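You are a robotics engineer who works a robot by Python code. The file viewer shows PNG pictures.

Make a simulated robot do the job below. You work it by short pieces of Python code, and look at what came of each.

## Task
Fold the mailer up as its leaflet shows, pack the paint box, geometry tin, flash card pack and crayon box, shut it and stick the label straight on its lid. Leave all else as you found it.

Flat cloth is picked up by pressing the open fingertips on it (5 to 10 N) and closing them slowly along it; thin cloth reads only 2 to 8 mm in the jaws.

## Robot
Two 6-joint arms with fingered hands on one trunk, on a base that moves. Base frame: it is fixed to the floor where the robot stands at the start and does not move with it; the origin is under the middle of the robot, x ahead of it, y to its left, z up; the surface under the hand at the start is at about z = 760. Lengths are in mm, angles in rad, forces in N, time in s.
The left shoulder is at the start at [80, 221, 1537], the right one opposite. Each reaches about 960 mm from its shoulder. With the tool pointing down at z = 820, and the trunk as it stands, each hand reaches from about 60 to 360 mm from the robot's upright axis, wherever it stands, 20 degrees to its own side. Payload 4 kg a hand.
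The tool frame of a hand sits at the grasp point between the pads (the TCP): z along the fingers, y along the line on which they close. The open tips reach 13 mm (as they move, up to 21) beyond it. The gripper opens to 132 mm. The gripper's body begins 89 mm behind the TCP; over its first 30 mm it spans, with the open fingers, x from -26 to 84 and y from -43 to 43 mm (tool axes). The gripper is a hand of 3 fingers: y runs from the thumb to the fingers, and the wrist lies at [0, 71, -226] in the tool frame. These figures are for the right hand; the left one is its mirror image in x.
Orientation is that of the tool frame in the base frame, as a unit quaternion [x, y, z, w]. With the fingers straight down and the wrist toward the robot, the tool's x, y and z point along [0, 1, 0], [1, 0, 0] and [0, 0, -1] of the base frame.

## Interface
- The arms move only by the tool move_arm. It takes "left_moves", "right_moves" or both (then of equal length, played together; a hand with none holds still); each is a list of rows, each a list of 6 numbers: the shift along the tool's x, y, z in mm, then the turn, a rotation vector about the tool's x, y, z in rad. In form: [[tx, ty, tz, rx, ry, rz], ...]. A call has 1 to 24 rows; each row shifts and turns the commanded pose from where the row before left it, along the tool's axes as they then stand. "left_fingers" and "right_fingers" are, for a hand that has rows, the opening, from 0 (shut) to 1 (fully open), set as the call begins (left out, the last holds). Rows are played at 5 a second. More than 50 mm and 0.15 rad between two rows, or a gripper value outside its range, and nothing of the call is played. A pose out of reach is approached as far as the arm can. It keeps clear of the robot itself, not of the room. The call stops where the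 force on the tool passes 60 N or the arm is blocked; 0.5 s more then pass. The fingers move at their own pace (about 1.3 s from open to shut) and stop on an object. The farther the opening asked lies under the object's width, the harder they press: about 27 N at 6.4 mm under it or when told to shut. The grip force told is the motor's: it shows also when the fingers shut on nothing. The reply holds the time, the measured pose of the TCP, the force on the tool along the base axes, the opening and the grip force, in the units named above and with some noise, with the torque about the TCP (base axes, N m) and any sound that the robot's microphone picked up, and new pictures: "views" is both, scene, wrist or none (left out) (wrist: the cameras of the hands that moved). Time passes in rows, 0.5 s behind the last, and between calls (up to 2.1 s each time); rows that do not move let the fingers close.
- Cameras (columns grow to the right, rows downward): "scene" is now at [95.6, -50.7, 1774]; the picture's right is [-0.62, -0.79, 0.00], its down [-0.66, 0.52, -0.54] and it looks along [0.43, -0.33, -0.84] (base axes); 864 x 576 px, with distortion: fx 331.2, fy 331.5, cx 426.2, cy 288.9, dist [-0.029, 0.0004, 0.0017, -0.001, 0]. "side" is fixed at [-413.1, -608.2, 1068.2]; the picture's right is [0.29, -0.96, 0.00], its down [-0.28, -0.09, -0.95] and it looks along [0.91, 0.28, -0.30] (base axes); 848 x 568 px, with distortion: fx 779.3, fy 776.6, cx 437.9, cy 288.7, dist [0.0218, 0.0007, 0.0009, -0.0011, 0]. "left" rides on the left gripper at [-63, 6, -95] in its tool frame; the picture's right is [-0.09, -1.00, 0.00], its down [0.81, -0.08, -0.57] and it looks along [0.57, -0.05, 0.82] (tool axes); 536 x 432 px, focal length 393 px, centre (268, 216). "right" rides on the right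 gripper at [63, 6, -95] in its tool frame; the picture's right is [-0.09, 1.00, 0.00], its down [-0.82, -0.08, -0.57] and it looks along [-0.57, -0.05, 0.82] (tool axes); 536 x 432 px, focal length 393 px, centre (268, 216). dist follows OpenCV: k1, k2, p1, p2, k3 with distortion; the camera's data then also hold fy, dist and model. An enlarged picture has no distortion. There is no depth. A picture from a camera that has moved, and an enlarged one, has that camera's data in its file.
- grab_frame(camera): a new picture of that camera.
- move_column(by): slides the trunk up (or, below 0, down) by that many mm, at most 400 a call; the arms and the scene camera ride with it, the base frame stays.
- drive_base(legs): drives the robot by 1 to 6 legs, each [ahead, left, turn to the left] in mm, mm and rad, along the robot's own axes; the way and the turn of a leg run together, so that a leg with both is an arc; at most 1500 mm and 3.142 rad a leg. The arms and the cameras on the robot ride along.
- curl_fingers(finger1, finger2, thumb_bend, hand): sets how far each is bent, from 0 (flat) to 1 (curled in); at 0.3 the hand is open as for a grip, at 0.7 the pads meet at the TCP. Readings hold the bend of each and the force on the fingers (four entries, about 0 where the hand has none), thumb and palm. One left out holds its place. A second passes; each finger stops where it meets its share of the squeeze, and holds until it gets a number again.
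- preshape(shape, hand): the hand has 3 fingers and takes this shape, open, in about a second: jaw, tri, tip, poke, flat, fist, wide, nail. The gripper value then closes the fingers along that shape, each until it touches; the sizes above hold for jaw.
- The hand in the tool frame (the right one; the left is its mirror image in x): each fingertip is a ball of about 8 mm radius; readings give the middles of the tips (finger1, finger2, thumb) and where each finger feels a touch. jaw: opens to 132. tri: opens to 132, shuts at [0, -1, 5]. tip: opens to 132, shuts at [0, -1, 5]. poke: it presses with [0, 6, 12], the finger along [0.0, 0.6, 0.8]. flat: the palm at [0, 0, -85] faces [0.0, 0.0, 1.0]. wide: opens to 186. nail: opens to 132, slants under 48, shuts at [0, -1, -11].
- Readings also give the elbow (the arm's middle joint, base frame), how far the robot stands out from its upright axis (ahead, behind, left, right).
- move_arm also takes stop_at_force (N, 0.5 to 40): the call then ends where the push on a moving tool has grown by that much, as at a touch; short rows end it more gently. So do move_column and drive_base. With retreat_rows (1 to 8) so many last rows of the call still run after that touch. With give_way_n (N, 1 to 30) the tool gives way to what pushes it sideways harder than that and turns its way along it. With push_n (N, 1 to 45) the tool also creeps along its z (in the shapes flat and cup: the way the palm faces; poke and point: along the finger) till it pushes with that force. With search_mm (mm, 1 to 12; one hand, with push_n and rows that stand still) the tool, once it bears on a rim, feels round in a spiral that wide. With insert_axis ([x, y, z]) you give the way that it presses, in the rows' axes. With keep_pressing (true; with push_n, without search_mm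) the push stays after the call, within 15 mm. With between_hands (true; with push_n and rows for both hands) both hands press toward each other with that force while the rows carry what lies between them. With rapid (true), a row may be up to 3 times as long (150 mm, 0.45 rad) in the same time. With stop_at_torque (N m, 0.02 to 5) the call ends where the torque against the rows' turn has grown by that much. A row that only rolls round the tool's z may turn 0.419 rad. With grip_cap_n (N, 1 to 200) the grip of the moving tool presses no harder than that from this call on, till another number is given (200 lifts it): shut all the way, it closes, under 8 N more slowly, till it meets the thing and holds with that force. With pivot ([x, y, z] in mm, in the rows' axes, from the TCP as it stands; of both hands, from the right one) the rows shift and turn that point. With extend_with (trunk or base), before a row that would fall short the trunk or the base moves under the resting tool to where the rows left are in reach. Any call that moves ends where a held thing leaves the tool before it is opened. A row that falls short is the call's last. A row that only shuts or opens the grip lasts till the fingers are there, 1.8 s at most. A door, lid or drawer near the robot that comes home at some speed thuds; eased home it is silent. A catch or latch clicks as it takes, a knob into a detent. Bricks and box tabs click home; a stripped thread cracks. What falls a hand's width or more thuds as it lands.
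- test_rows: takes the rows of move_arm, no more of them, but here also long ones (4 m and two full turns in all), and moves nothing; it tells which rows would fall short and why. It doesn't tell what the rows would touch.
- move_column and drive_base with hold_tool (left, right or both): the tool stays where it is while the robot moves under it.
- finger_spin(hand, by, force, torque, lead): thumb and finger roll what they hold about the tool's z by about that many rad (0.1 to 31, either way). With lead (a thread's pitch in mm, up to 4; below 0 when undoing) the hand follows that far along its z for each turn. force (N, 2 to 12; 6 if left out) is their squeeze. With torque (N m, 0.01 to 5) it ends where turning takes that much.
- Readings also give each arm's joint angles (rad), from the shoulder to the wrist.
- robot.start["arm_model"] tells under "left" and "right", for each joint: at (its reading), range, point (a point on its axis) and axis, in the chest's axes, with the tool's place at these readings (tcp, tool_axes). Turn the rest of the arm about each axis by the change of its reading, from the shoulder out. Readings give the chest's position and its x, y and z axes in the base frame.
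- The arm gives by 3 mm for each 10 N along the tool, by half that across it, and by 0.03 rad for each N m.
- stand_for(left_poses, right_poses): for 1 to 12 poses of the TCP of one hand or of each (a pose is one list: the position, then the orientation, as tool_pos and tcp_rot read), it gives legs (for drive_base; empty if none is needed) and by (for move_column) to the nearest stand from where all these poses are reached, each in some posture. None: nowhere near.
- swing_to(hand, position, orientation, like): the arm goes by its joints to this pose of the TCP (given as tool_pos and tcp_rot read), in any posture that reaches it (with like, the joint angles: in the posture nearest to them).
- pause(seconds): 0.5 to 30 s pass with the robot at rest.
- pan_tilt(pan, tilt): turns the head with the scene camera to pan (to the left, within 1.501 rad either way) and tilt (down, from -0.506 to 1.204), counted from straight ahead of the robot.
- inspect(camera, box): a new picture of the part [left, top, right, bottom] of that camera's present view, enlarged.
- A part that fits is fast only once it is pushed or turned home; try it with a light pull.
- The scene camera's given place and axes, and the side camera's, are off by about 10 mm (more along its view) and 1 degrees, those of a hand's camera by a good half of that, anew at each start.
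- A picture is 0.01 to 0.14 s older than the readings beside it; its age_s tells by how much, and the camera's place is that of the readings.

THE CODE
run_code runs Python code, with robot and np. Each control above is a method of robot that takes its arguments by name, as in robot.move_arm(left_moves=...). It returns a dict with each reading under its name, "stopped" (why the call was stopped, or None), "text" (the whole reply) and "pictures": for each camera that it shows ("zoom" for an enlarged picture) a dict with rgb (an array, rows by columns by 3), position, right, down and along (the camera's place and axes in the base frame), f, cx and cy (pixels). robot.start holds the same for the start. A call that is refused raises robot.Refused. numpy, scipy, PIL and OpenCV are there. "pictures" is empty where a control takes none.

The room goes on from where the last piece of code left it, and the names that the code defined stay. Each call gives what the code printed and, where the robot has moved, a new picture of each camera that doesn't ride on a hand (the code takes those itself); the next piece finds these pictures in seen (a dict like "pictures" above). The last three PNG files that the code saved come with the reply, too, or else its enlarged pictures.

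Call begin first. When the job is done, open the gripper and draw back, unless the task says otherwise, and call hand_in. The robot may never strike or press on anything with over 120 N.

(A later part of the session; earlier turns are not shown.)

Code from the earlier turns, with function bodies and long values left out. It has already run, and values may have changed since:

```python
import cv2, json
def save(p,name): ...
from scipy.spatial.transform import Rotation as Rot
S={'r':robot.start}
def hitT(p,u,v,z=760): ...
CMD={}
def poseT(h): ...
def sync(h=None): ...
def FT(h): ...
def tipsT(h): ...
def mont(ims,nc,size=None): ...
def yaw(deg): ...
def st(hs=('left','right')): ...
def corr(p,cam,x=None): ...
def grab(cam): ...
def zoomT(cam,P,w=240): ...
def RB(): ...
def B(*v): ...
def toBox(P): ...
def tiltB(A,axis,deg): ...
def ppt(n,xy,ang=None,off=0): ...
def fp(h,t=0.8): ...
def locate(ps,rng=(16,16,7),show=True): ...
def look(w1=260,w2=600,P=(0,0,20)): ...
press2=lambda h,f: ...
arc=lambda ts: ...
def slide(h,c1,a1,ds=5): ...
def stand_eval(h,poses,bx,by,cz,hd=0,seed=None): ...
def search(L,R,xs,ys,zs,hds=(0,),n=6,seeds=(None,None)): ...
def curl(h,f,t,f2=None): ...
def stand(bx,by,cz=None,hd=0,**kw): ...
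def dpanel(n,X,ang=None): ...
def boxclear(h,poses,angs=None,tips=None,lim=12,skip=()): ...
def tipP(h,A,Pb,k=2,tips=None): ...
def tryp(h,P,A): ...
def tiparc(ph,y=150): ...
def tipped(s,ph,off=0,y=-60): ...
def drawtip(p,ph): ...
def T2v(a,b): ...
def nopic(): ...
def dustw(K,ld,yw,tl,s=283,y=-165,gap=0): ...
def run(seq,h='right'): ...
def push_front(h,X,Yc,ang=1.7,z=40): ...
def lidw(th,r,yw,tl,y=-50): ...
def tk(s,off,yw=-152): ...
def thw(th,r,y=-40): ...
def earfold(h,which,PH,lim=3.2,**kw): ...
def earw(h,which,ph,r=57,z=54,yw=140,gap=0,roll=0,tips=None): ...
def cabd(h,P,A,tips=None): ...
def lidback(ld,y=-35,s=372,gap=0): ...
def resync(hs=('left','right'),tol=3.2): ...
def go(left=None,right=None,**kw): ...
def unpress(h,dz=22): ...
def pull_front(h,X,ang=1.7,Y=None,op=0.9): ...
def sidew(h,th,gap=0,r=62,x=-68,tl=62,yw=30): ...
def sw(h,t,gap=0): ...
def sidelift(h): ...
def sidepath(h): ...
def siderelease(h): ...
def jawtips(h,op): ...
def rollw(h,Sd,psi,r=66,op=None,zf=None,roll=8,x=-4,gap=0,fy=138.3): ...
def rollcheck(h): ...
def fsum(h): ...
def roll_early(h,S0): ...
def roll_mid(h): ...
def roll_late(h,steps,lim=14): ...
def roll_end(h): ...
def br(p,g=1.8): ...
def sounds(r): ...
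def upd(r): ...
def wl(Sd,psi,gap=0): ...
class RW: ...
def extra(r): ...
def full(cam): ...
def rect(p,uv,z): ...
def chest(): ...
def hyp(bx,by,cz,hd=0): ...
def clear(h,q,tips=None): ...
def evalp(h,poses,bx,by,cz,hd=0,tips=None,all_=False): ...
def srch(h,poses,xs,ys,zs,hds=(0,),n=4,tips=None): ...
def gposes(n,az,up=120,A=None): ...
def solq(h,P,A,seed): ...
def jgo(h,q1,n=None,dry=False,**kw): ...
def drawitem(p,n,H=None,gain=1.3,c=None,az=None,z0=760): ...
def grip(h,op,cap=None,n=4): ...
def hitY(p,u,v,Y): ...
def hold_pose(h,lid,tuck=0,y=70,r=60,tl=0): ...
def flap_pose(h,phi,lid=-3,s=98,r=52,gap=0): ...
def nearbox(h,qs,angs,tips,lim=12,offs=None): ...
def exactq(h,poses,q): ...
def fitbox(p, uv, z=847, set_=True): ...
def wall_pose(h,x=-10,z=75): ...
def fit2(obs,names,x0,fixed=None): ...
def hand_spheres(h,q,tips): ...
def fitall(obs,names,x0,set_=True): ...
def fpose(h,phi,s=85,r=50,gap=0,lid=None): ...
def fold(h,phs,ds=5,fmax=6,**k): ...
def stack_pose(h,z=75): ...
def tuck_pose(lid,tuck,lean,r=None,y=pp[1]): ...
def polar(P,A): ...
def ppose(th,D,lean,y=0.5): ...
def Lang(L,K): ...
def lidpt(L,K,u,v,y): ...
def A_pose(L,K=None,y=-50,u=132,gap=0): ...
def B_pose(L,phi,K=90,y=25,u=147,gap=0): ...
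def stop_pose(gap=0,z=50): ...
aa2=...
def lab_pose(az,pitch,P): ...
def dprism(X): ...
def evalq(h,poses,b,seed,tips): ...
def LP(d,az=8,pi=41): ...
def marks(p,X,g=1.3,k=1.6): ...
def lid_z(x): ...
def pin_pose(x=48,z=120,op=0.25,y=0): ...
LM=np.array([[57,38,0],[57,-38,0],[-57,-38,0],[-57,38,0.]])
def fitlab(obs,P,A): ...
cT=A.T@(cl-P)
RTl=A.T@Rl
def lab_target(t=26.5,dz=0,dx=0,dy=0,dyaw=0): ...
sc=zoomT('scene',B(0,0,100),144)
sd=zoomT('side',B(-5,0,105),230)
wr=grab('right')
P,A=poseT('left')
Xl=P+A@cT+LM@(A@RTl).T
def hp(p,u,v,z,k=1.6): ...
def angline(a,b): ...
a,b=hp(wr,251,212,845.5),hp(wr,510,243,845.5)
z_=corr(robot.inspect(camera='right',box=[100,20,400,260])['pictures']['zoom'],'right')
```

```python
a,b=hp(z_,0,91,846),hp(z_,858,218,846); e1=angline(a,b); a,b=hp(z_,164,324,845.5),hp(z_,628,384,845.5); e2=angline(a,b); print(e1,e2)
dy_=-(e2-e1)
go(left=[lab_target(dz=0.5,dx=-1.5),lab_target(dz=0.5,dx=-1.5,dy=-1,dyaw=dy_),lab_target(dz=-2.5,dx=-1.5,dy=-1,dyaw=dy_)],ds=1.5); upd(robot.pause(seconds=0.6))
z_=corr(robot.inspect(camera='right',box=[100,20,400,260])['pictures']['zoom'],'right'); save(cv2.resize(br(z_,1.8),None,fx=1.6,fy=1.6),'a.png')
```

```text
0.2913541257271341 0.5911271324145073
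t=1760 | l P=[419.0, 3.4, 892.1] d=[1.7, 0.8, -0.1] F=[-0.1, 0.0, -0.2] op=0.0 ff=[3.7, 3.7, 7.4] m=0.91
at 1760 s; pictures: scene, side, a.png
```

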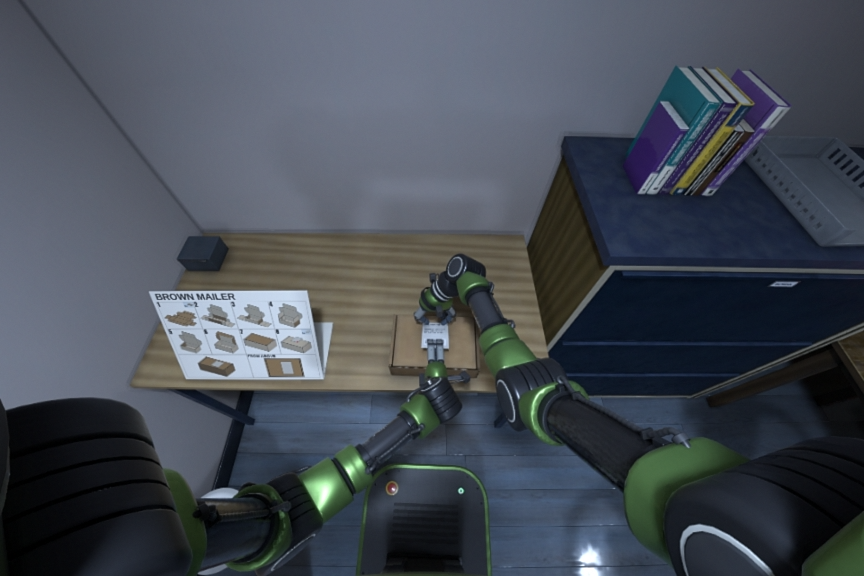

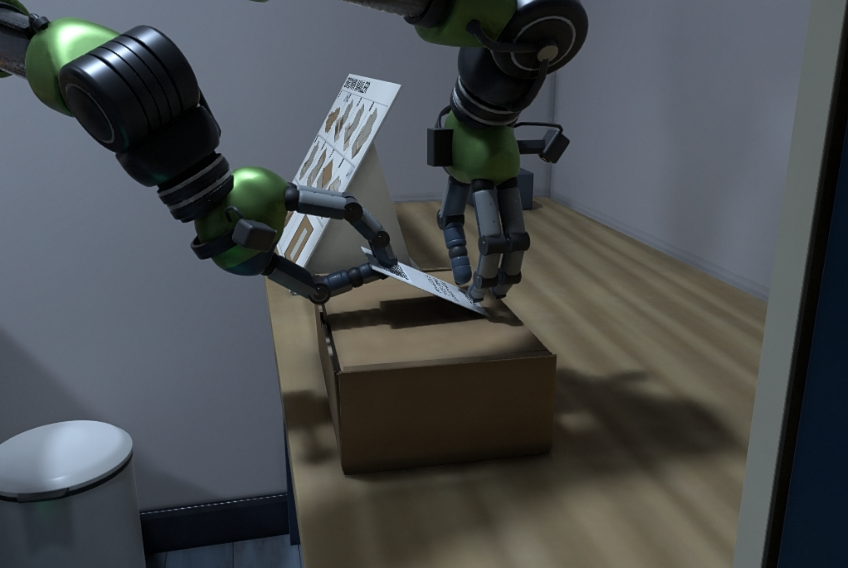

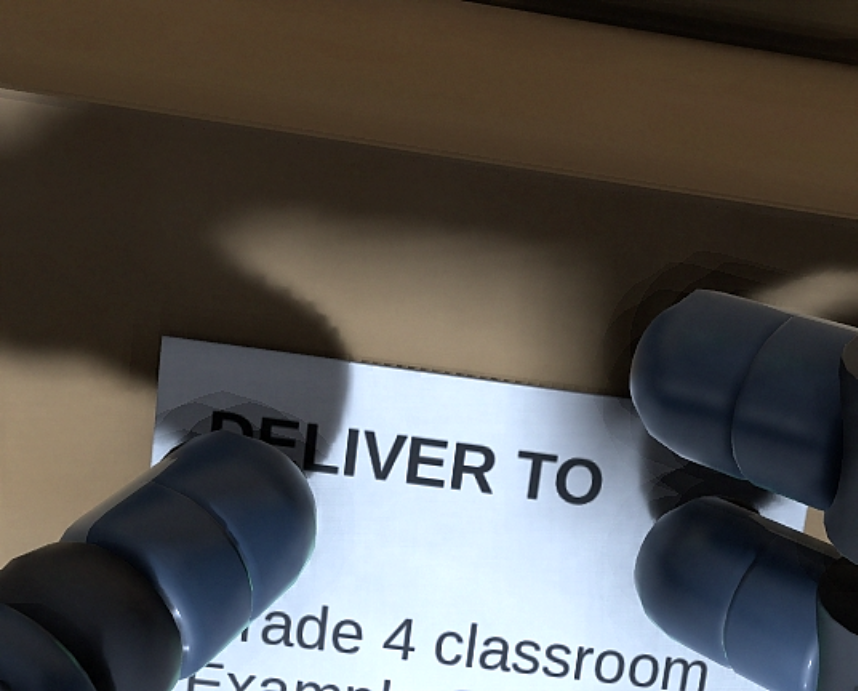

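```python
go(right=[CMD['right'][0]+[-1,0,-4.5]],ds=1.5,quiet=True); upd(robot.pause(seconds=0.5)); print(toBox(tipsT('right')),FT('right'),S['r']['right_finger forces'])
r=upd(robot.move_arm(right_moves=[[0]*6]*10,push_n=2.0,keep_pressing=True)); extra(r); print(r['text'].split('\n')[0][:200]); sync('right')
print(toBox(tipsT('right')),FT('right'),S['r']['right_finger forces'],S['r']['left_finger forces'])
sd=zoomT('side',B(-5,0,105),230); save(br(sd,1.4),'b.png')
```

```text
[[ 73.37 -18.5  103.  ]
 [ 50.28 -23.85 102.46]
 [ 50.72  27.27 103.72]] [ 0.82 -0.8   2.4 ] [0.0, 0.5, 0.1, 0.0, 1.3, 0.1]
time_s: 1763.9
[[ 73.54 -18.37 102.95]
 [ 50.63 -25.33 103.92]
 [ 51.22  27.79 104.17]] [ 0.75 -1.33  2.6 ] [0.0, 0.0, 0.1, 0.0, 2.5, 0.0] [4.3, 3.7, 0.1, 0.1, 8.4, 0.0]
at 1764 s; pictures: scene, side, b.png
```

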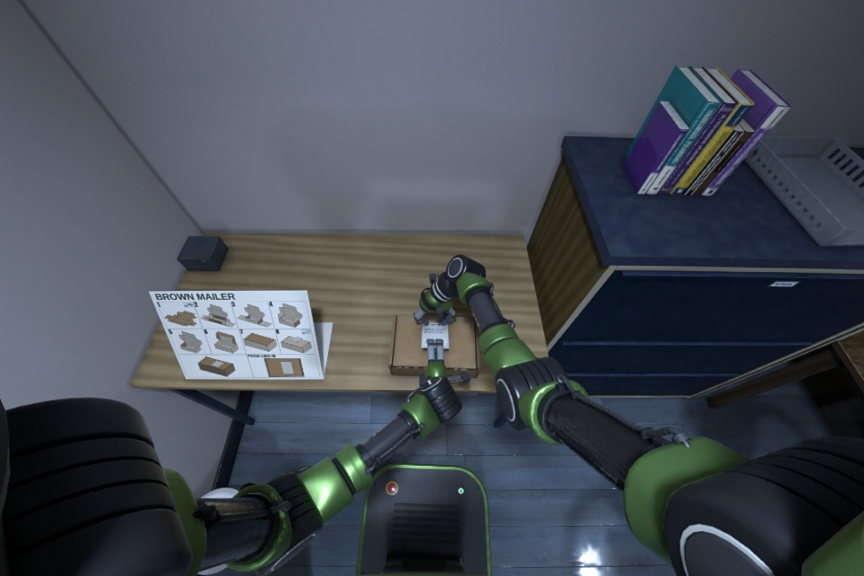

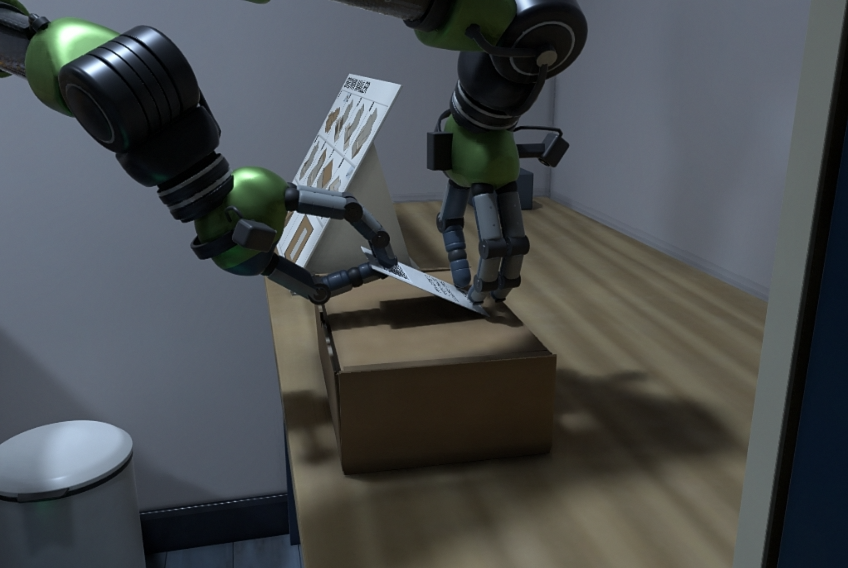

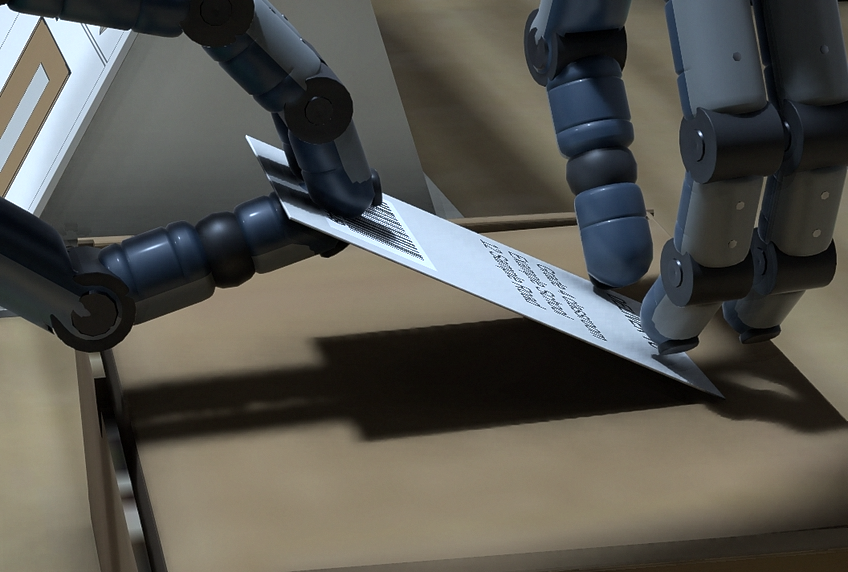

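```python
grip('left',0.11,None,4); th=toBox(tipsT('left'))[2]; print(th,FT('right'),toBox(tipsT('right'))[2])
P,A=CMD['left']; tt=np.array(S['r']['left_fingertips'])[2]; th0=toBox(P+A@tt)
def thumb_pose(x,z,dp): 
    A2=tiltB(A,[0,1,0],dp); return B(x,th0[1],z)-A2@tt,A2
W=[thumb_pose(th0[0]-2,th0[2]-5,8),thumb_pose(th0[0]-4,th0[2]-12,14),thumb_pose(-41,101,18)]
print(th0,[np.degrees(np.arcsin(-w[1][2,2])).round() for w in W])
qs=exactq('left',W,np.array(S['r']['left_joint angles'])); print(nearbox('left',qs,[{}]*3,np.array(S['r']['left_fingertips']),12),[aa2(q,np.array(S['r']['right_joint angles']),np.array(S['r']['left_fingertips']),np.array(S['r']['right_fingertips'])) for q in qs])
sd=zoomT('side',B(-5,0,105),230); save(br(sd,1.4),'b.png')
```

```text
t=1766 | l P=[418.7, 3.4, 892.1] d=[1.4, 0.8, -0.1] F=[-0.8, 0.2, 0.3] op=14.3 ff=[0.1, 0.1, 0.3] m=0.91
  grip 0.0 [0.1, 0.1, 0.0, 0.0, 0.3, 0.0] tips [[-12.3, 15.5, 5.3], [11.7, 14.4, 5.2], [0.1, -15.7, 3.1]]
[-34.29   2.75 116.34] [-0.38 -0.48  2.3 ] [ 50.29  27.96 103.12]
[-35.76   1.95 116.41] [np.float64(29.0), np.float64(35.0), np.float64(39.0)]
{'mt:lid': (7, 2), 'th:lid': (9, 2), 'mt:tuck': (11, 2)} [(37, 'wrist', 'elb'), (28, 'wrist', 'elb'), (22, 'wrist', 'elb')]
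at 1766 s; pictures: scene, side, b.png
```

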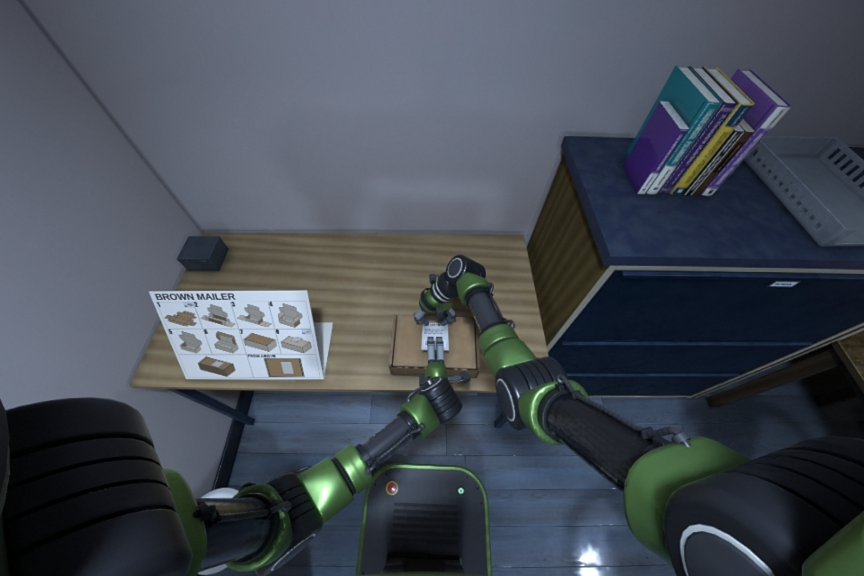

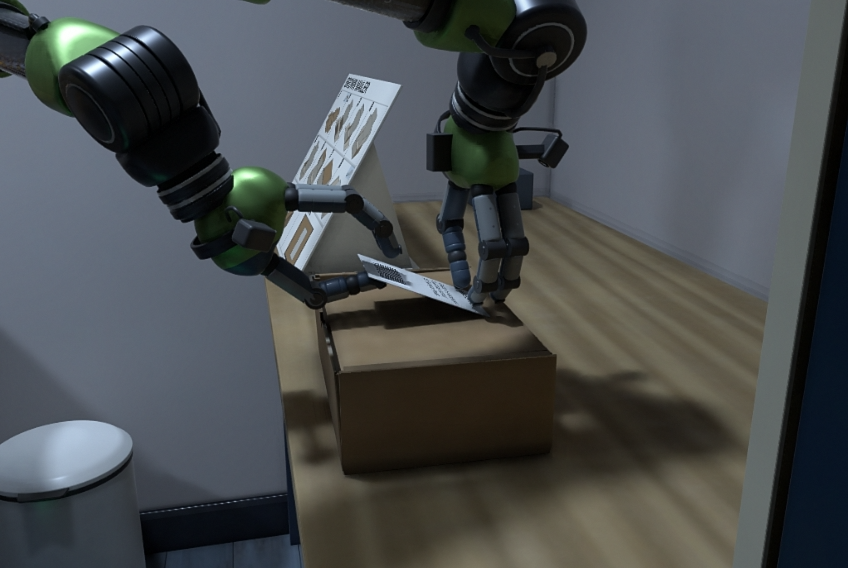

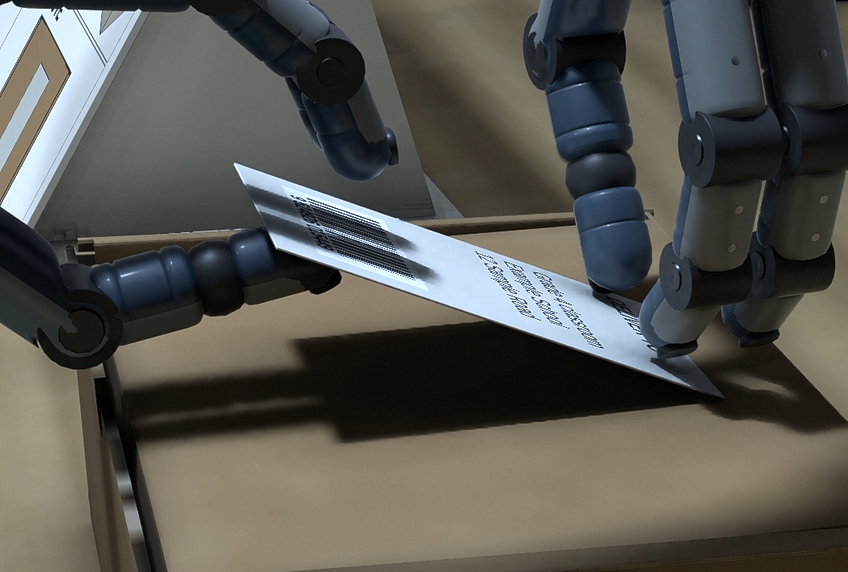

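```python
print(W)
st()
```

```text
[(array([417.45,   2.6 , 886.62]), array([[-0.04,  0.49,  0.87],
       [ 1.  , -0.01,  0.05],
       [ 0.04,  0.87, -0.49]])), (array([417.01,   2.6 , 879.01]), array([[-0.04,  0.58,  0.82],
       [ 1.  , -0.01,  0.05],
       [ 0.04,  0.82, -0.57]])), (array([416.77,   2.6 , 875.12]), array([[-0.03,  0.63,  0.77],
       [ 1.  , -0.01,  0.05],
       [ 0.04,  0.78, -0.63]]))]
t=1766 | l P=[418.7, 3.4, 892.1] d=[1.4, 0.8, -0.1] F=[-0.8, 0.2, 0.3] op=14.3 ff=[0.1, 0.1, 0.3] m=0.91 | r P=[506.1, 3.6, 867.3] d=[-0.9, 0.2, -1.0] F=[-0.4, -0.5, 2.3] op=32.7 ff=[0.0, 0.1, 1.5] m=0.62
at 1766 s; pictures: none, as the robot has not moved
```

```python
go(left=W,ds=2,da=0.04)
st()
z1=zoomT('side',B(0,0,100),200); z2=zoomT('scene',B(0,0,100),160); pr=grab('right'); pl=grab('left')
save(mont([z1,z2,pr,pl],2,(800,560)),'a.png')
```

```text
t=1768 | l P=[416.9, 2.8, 874.4] d=[0.1, 0.2, -0.7] F=[0.2, 0.1, 0.6] op=14.2 ff=[0.0, 0.0, 0.0] m=0.65
t=1768 | l P=[416.9, 2.8, 874.4] d=[0.1, 0.2, -0.7] F=[0.2, 0.1, 0.6] op=14.2 ff=[0.0, 0.0, 0.0] m=0.65 | r P=[505.3, 3.5, 864.3] d=[-1.7, 0.0, -4.0] F=[-0.4, -0.3, -0.1] op=32.5 ff=[0.0, 0.0, 0.3] m=0.63
at 1768 s; pictures: scene, side, a.png
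```

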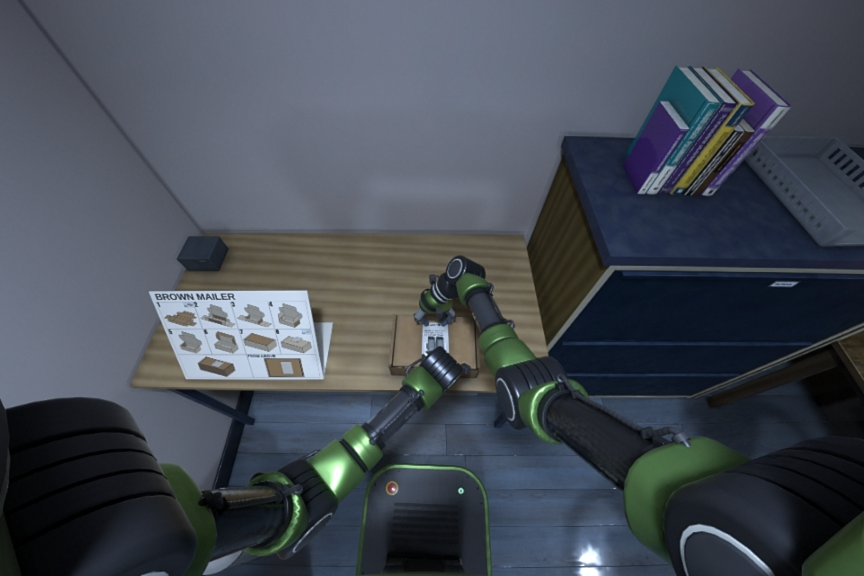

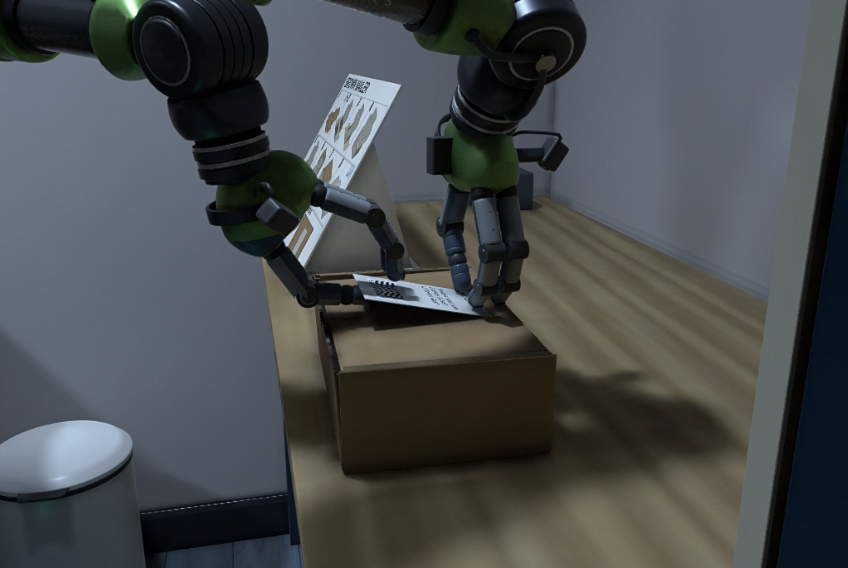

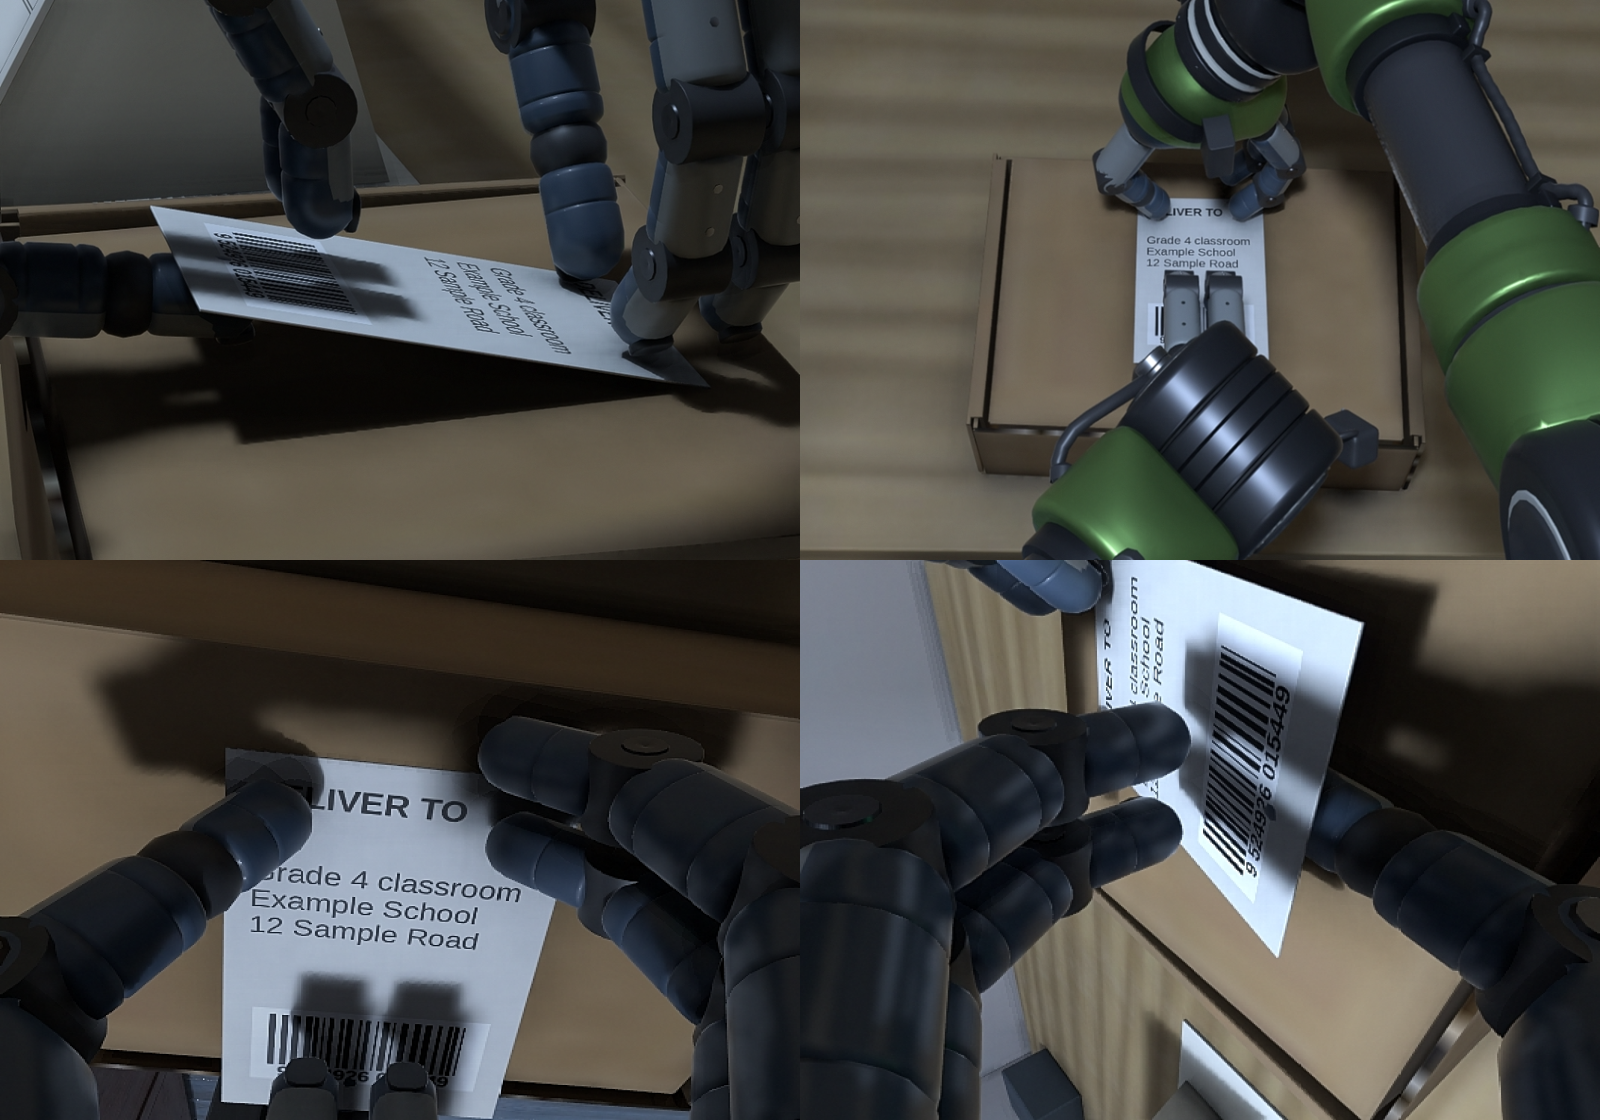

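```python
upd(robot.pause(seconds=2.0)); st()
W2=[thumb_pose(-55,101,18),thumb_pose(-70,101,18)]
go(left=W2,ds=2,da=0.04,dry=True)
```

```text
t=1770 | l P=[417.4, 3.0, 874.3] d=[0.6, 0.4, -0.8] F=[-0.5, -0.2, 0.2] op=14.1 ff=[0.0, 0.0, 0.3] m=0.65 | r P=[505.5, 3.6, 864.3] d=[-1.5, 0.2, -4.0] F=[1.2, 0.0, 2.4] op=30.8 ff=[0.0, 1.7, 0.7] m=0.63
left min margin 0.63 at row 15/15 [-0.79 -0.09  0.    1.56 -0.17 -1.38  0.84] end [-0.79 -0.09  0.    1.56 -0.17 -1.38  0.84]
left clearance {'leaf': 309, 'cab': 301, 'wall': 511, 'table': 142}
arm-arm 23
every row is in reach
at 1770 s; pictures: scene, side
```

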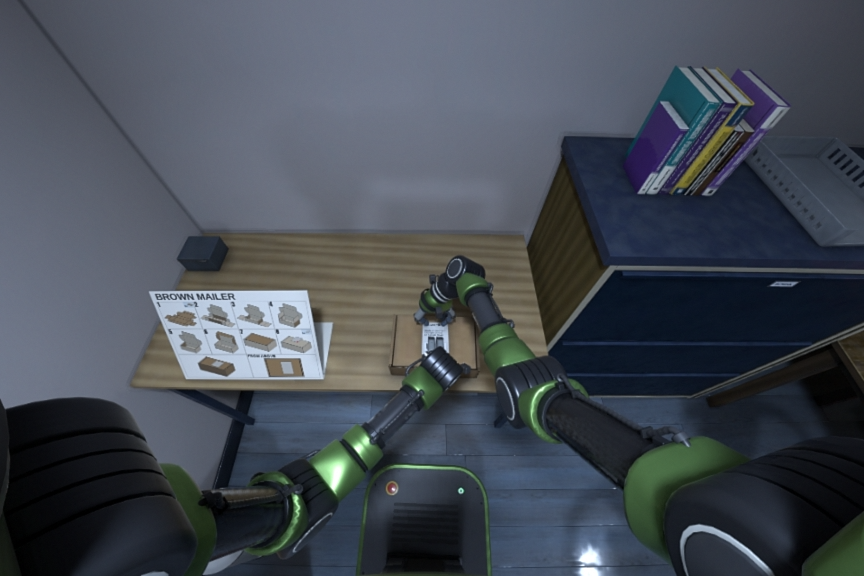

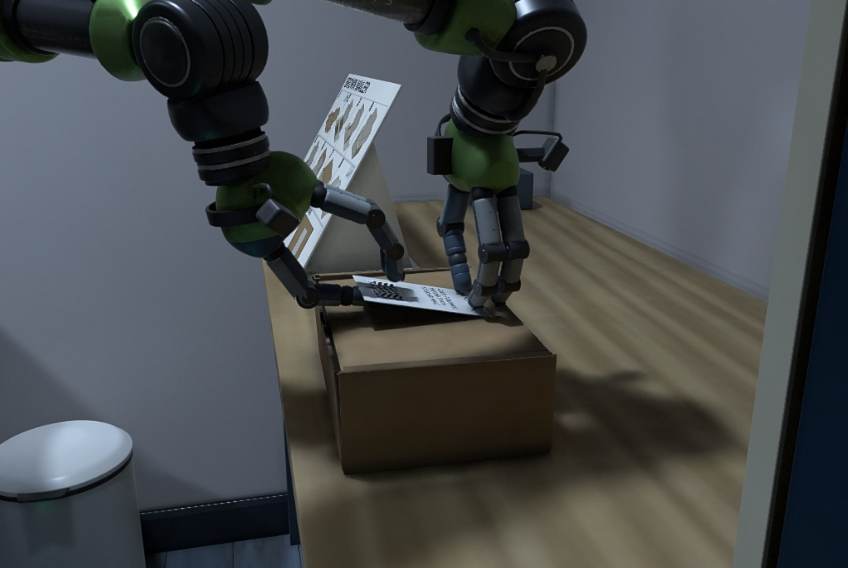

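```python
print(np.round([toBox(t) for t in tipsT('left')],1))
go(left=[thumb_pose(-52,101,18)],ds=1.5,da=0.04)
print(np.round([toBox(t) for t in tipsT('left')],1)); st()
z1=zoomT('side',B(0,0,100),200); z2=zoomT('scene',B(0,0,100),160); pr=grab('right'); pl=grab('left')
save(mont([z1,z2,pr,pl],2,(800,560)),'a.png')
```

```text
[[-18.6 -10.4 122.5]
 [-20.1  13.6 122.7]
 [-40.3   2.3 100.2]]
t=1772 | l P=[407.6, 2.7, 873.8] d=[1.9, 0.1, -1.3] F=[-0.2, -0.1, 0.0] op=15.0 ff=[0.0, 0.0, 0.3] m=0.65
[[-28.4 -10.7 122. ]
 [-29.9  13.3 122.2]
 [-50.1   2.   99.7]]
t=1772 | l P=[407.6, 2.7, 873.8] d=[1.9, 0.1, -1.3] F=[-0.2, -0.1, 0.0] op=15.0 ff=[0.0, 0.0, 0.3] m=0.65 | r P=[505.6, 5.1, 864.3] d=[-1.4, 1.7, -4.0] F=[-0.4, 0.8, 2.6] op=31.9 ff=[0.0, 0.8, 1.0] m=0.63
at 1772 s; pictures: scene, side, a.png
```

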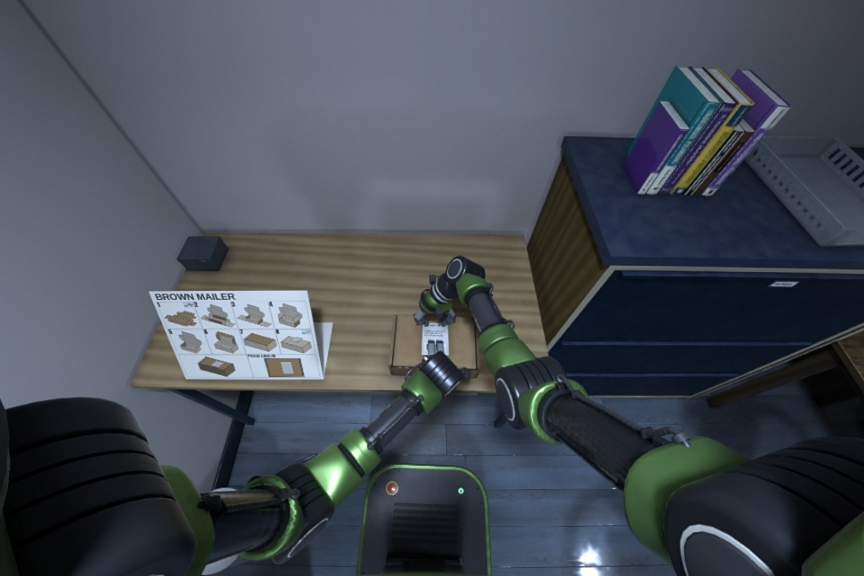

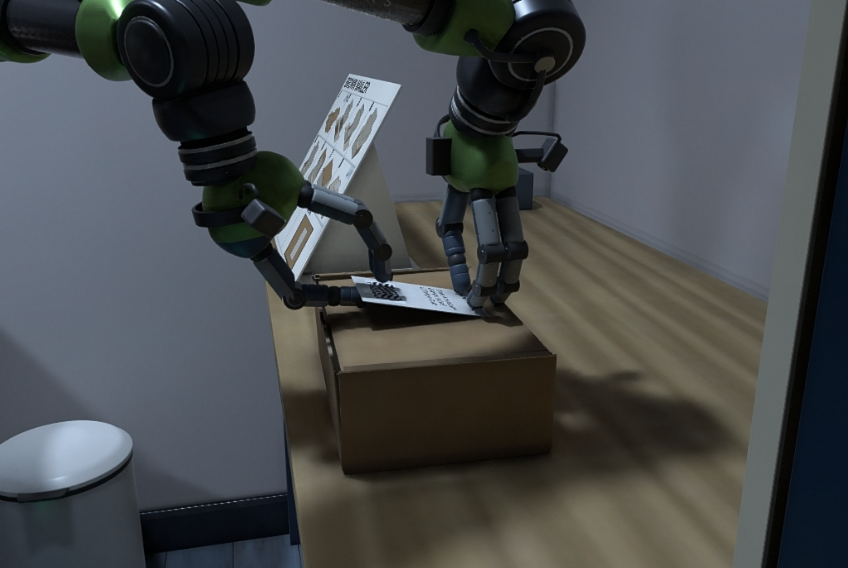

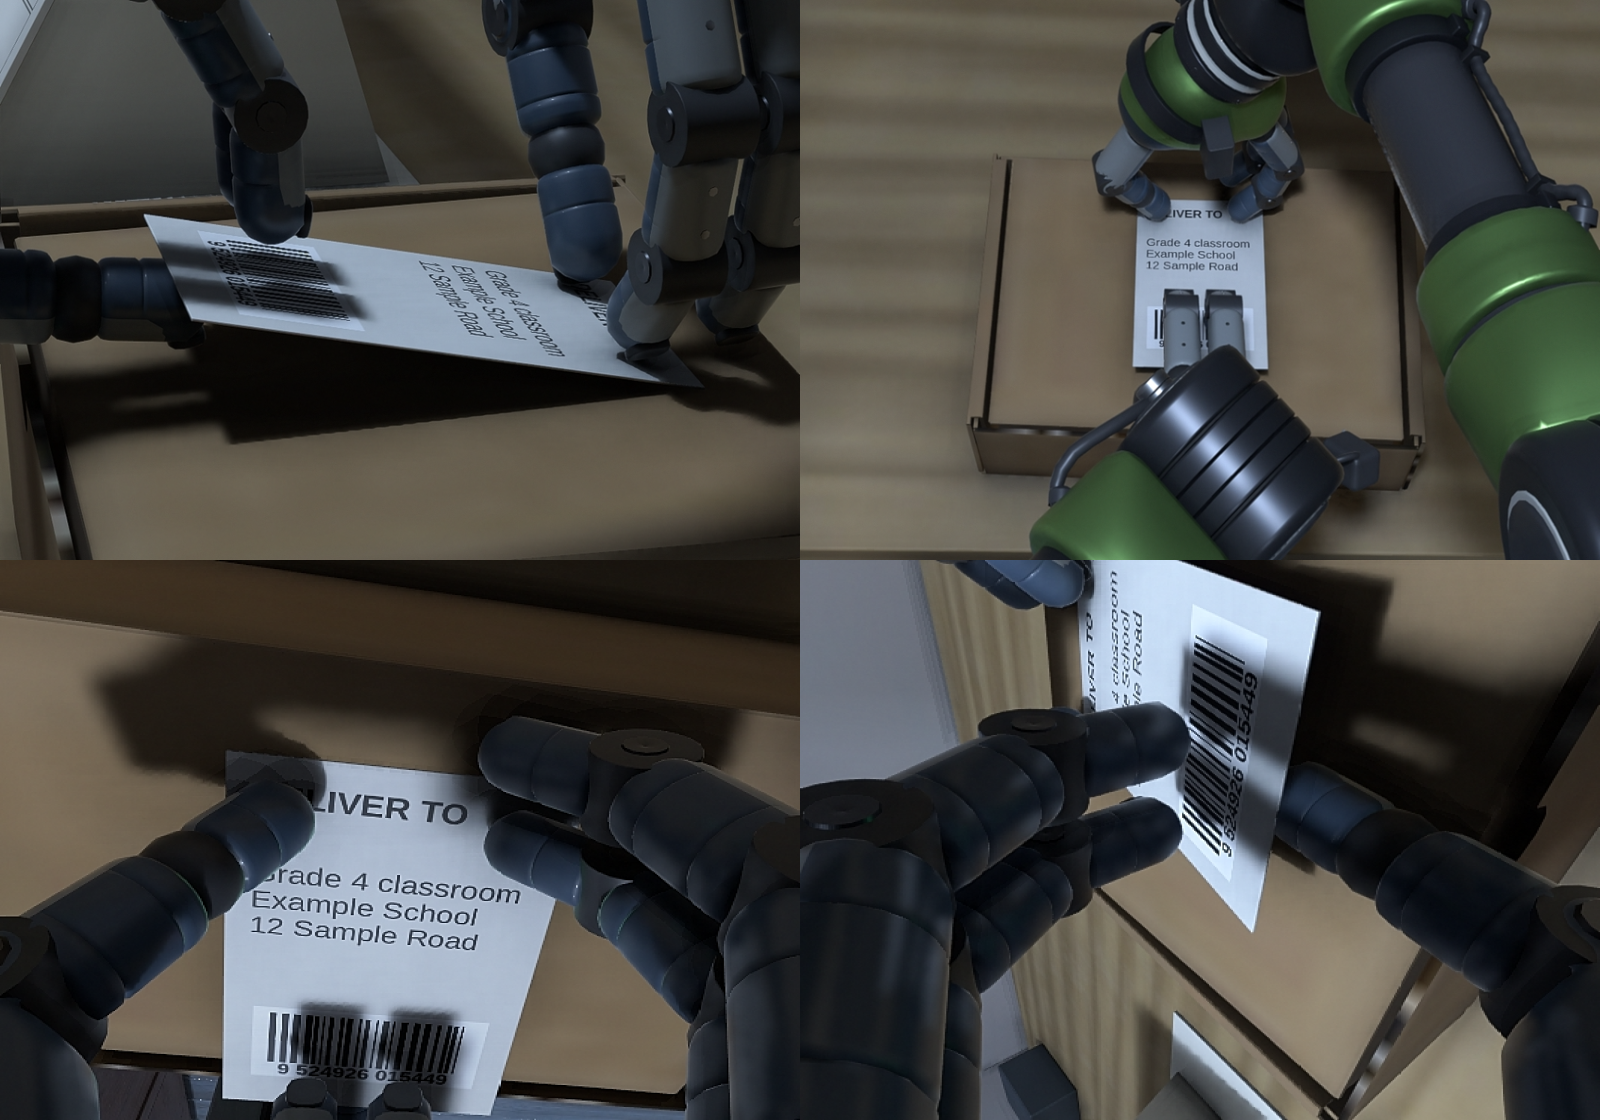

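```python
go(left=[thumb_pose(-74,101,18)],ds=1.5,da=0.04)
upd(robot.pause(seconds=1.0))
print(np.round([toBox(t) for t in tipsT('left')],1)); st(); print(S['r'].get('sound'), S['r']['text'][-300:])
z1=zoomT('side',B(0,0,100),200); z2=zoomT('scene',B(0,0,100),160); pr=grab('right'); pl=grab('left')
save(mont([z1,z2,pr,pl],2,(800,560)),'a.png')
```

```text
t=1776 | l P=[384.4, 0.8, 875.8] d=[0.6, -1.8, 0.7] F=[-0.8, -0.0, -0.4] op=15.1 ff=[0.1, 0.0, 0.0] m=0.64
[[-51.9 -12.6 124. ]
 [-53.4  11.4 124.2]
 [-73.6   0.1 101.7]]
t=1777 | l P=[384.1, 0.7, 875.8] d=[0.4, -1.8, 0.7] F=[-0.1, 0.0, 0.0] op=15.1 ff=[0.0, 0.0, 0.0] m=0.64 | r P=[506.2, 3.4, 859.3] d=[-0.8, -0.0, -9.0] F=[0.1, -0.3, 1.7] op=33.1 ff=[0.3, 0.5, 0.5] m=0.64
None 
trunk travel left (down, up): [-773.0, 67.0]
robot x, y, heading: [-24.9, 56.7, -1.058]
stands out: [660.0, 290.0, 322.0, 310.0]
chest position: [-22.5, 55.5, 1519.5]
chest axes: [[0.4909, -0.8712, -0.002], [0.8712, 0.4909, 0.0], [0.001, -0.0017, 1.0]]
head pan, tilt: [0.002, 1.002]
stops so far: 1
at 1777 s; pictures: scene, side, a.png
```

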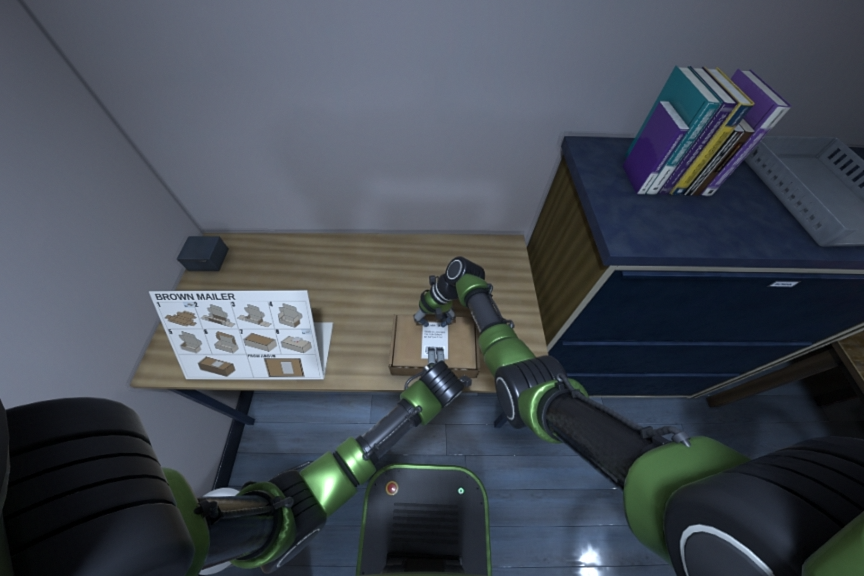

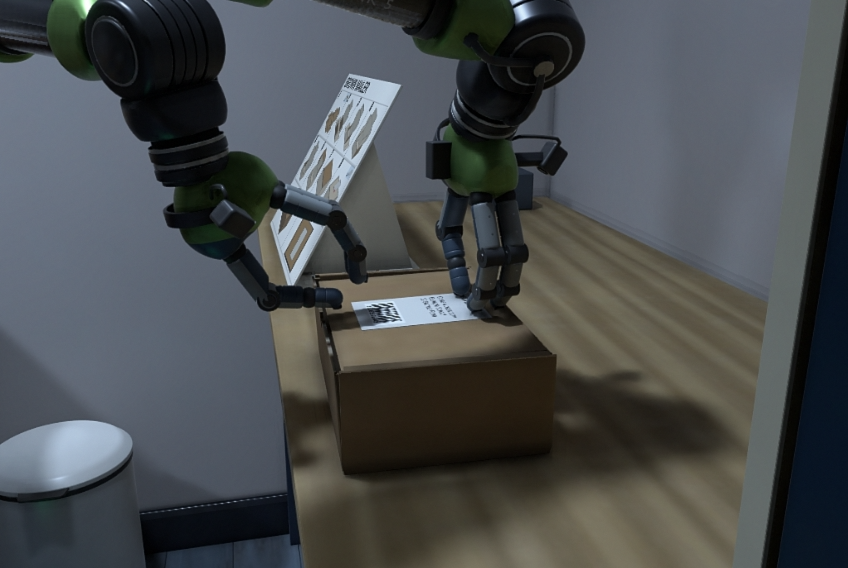

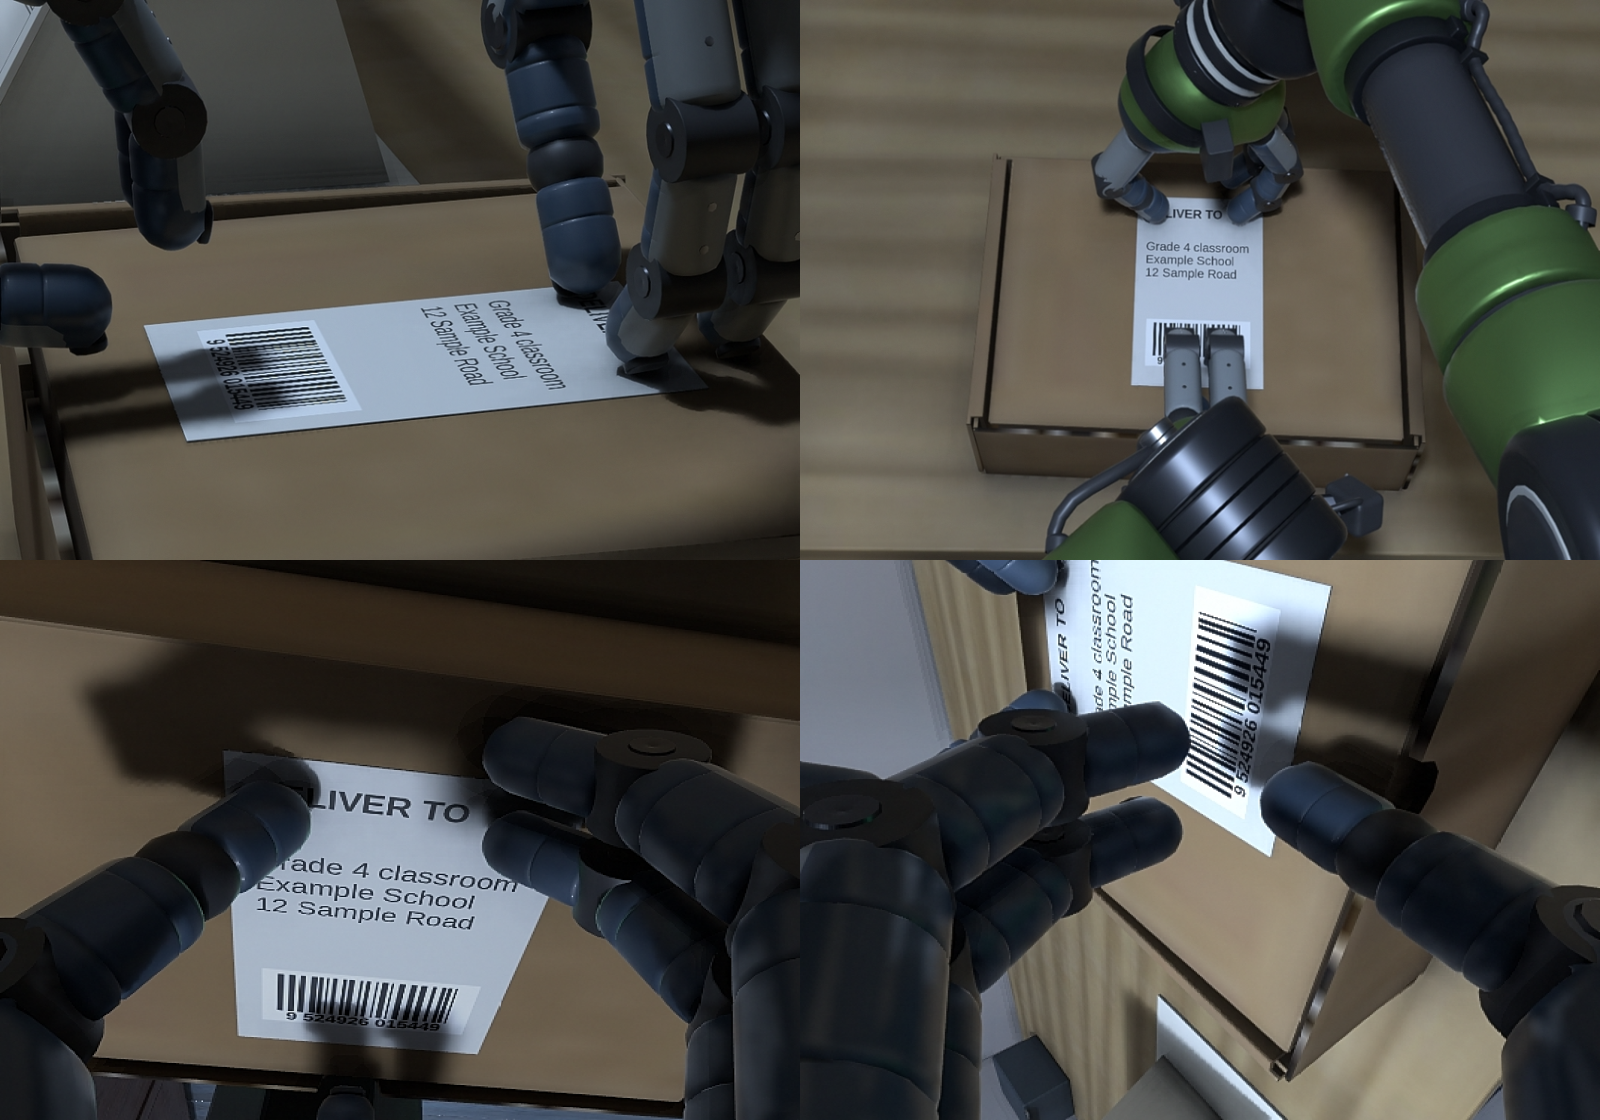

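```python
P,Al=CMD['left']
Wl=[(P+[-25,0,15],Al),(P+[-50,150,90],Al)]
go(left=Wl,ds=12,dry=True)
```

```text
left min margin 0.43 at row 18/18 [-0.46 -0.47  0.    2.13 -0.13 -1.52  0.48] end [-0.46 -0.47  0.    2.13 -0.13 -1.52  0.48]
left clearance {'leaf': 190, 'cab': 320, 'wall': 551, 'table': 154}
arm-arm 30
every row is in reach
at 1777 s; pictures: scene, side
```

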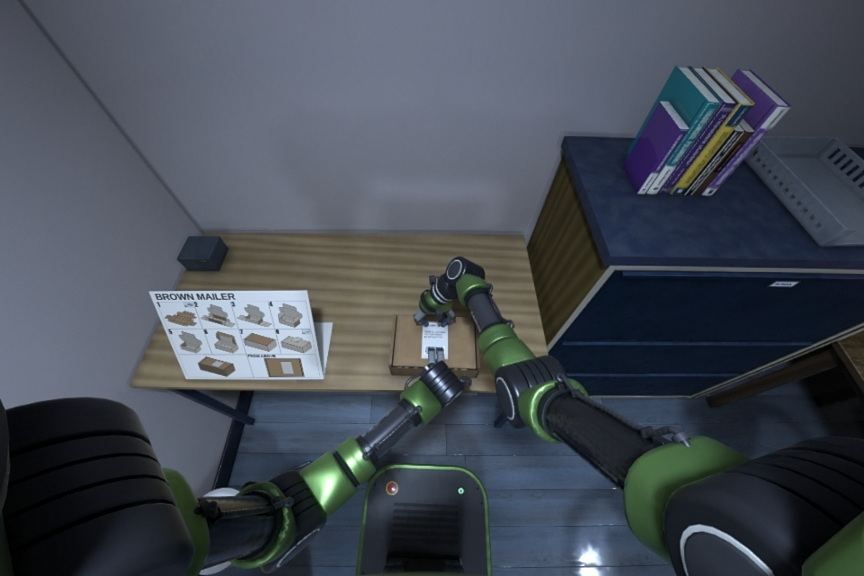

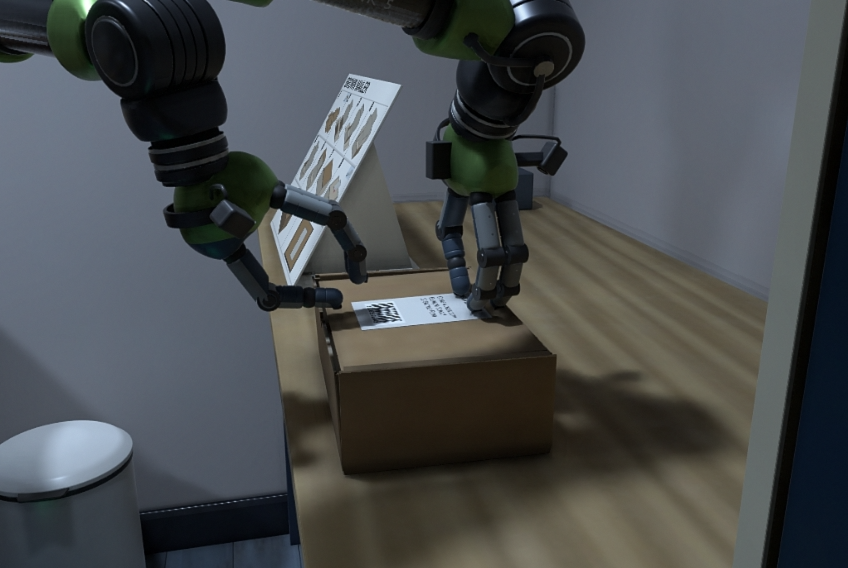

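```python
go(left=Wl,ds=10)
z2=zoomT('scene',B(0,0,85),144); save(z2,'a.png'); print(z2['rgb'].shape)
zl=corr(robot.inspect(camera='scene',box=[180,310,330,390])['pictures']['zoom'],'scene'); save(zl,'b.png')
```

```text
t=1782 | l P=[334.8, 151.8, 965.9] d=[1.0, -0.8, 0.8] F=[0.3, 0.6, -0.3] op=15.1 ff=[0.0, 0.1, 0.0] m=0.43
(576, 864, 3)
at 1781 s; pictures: scene, side, a.png, b.png
```

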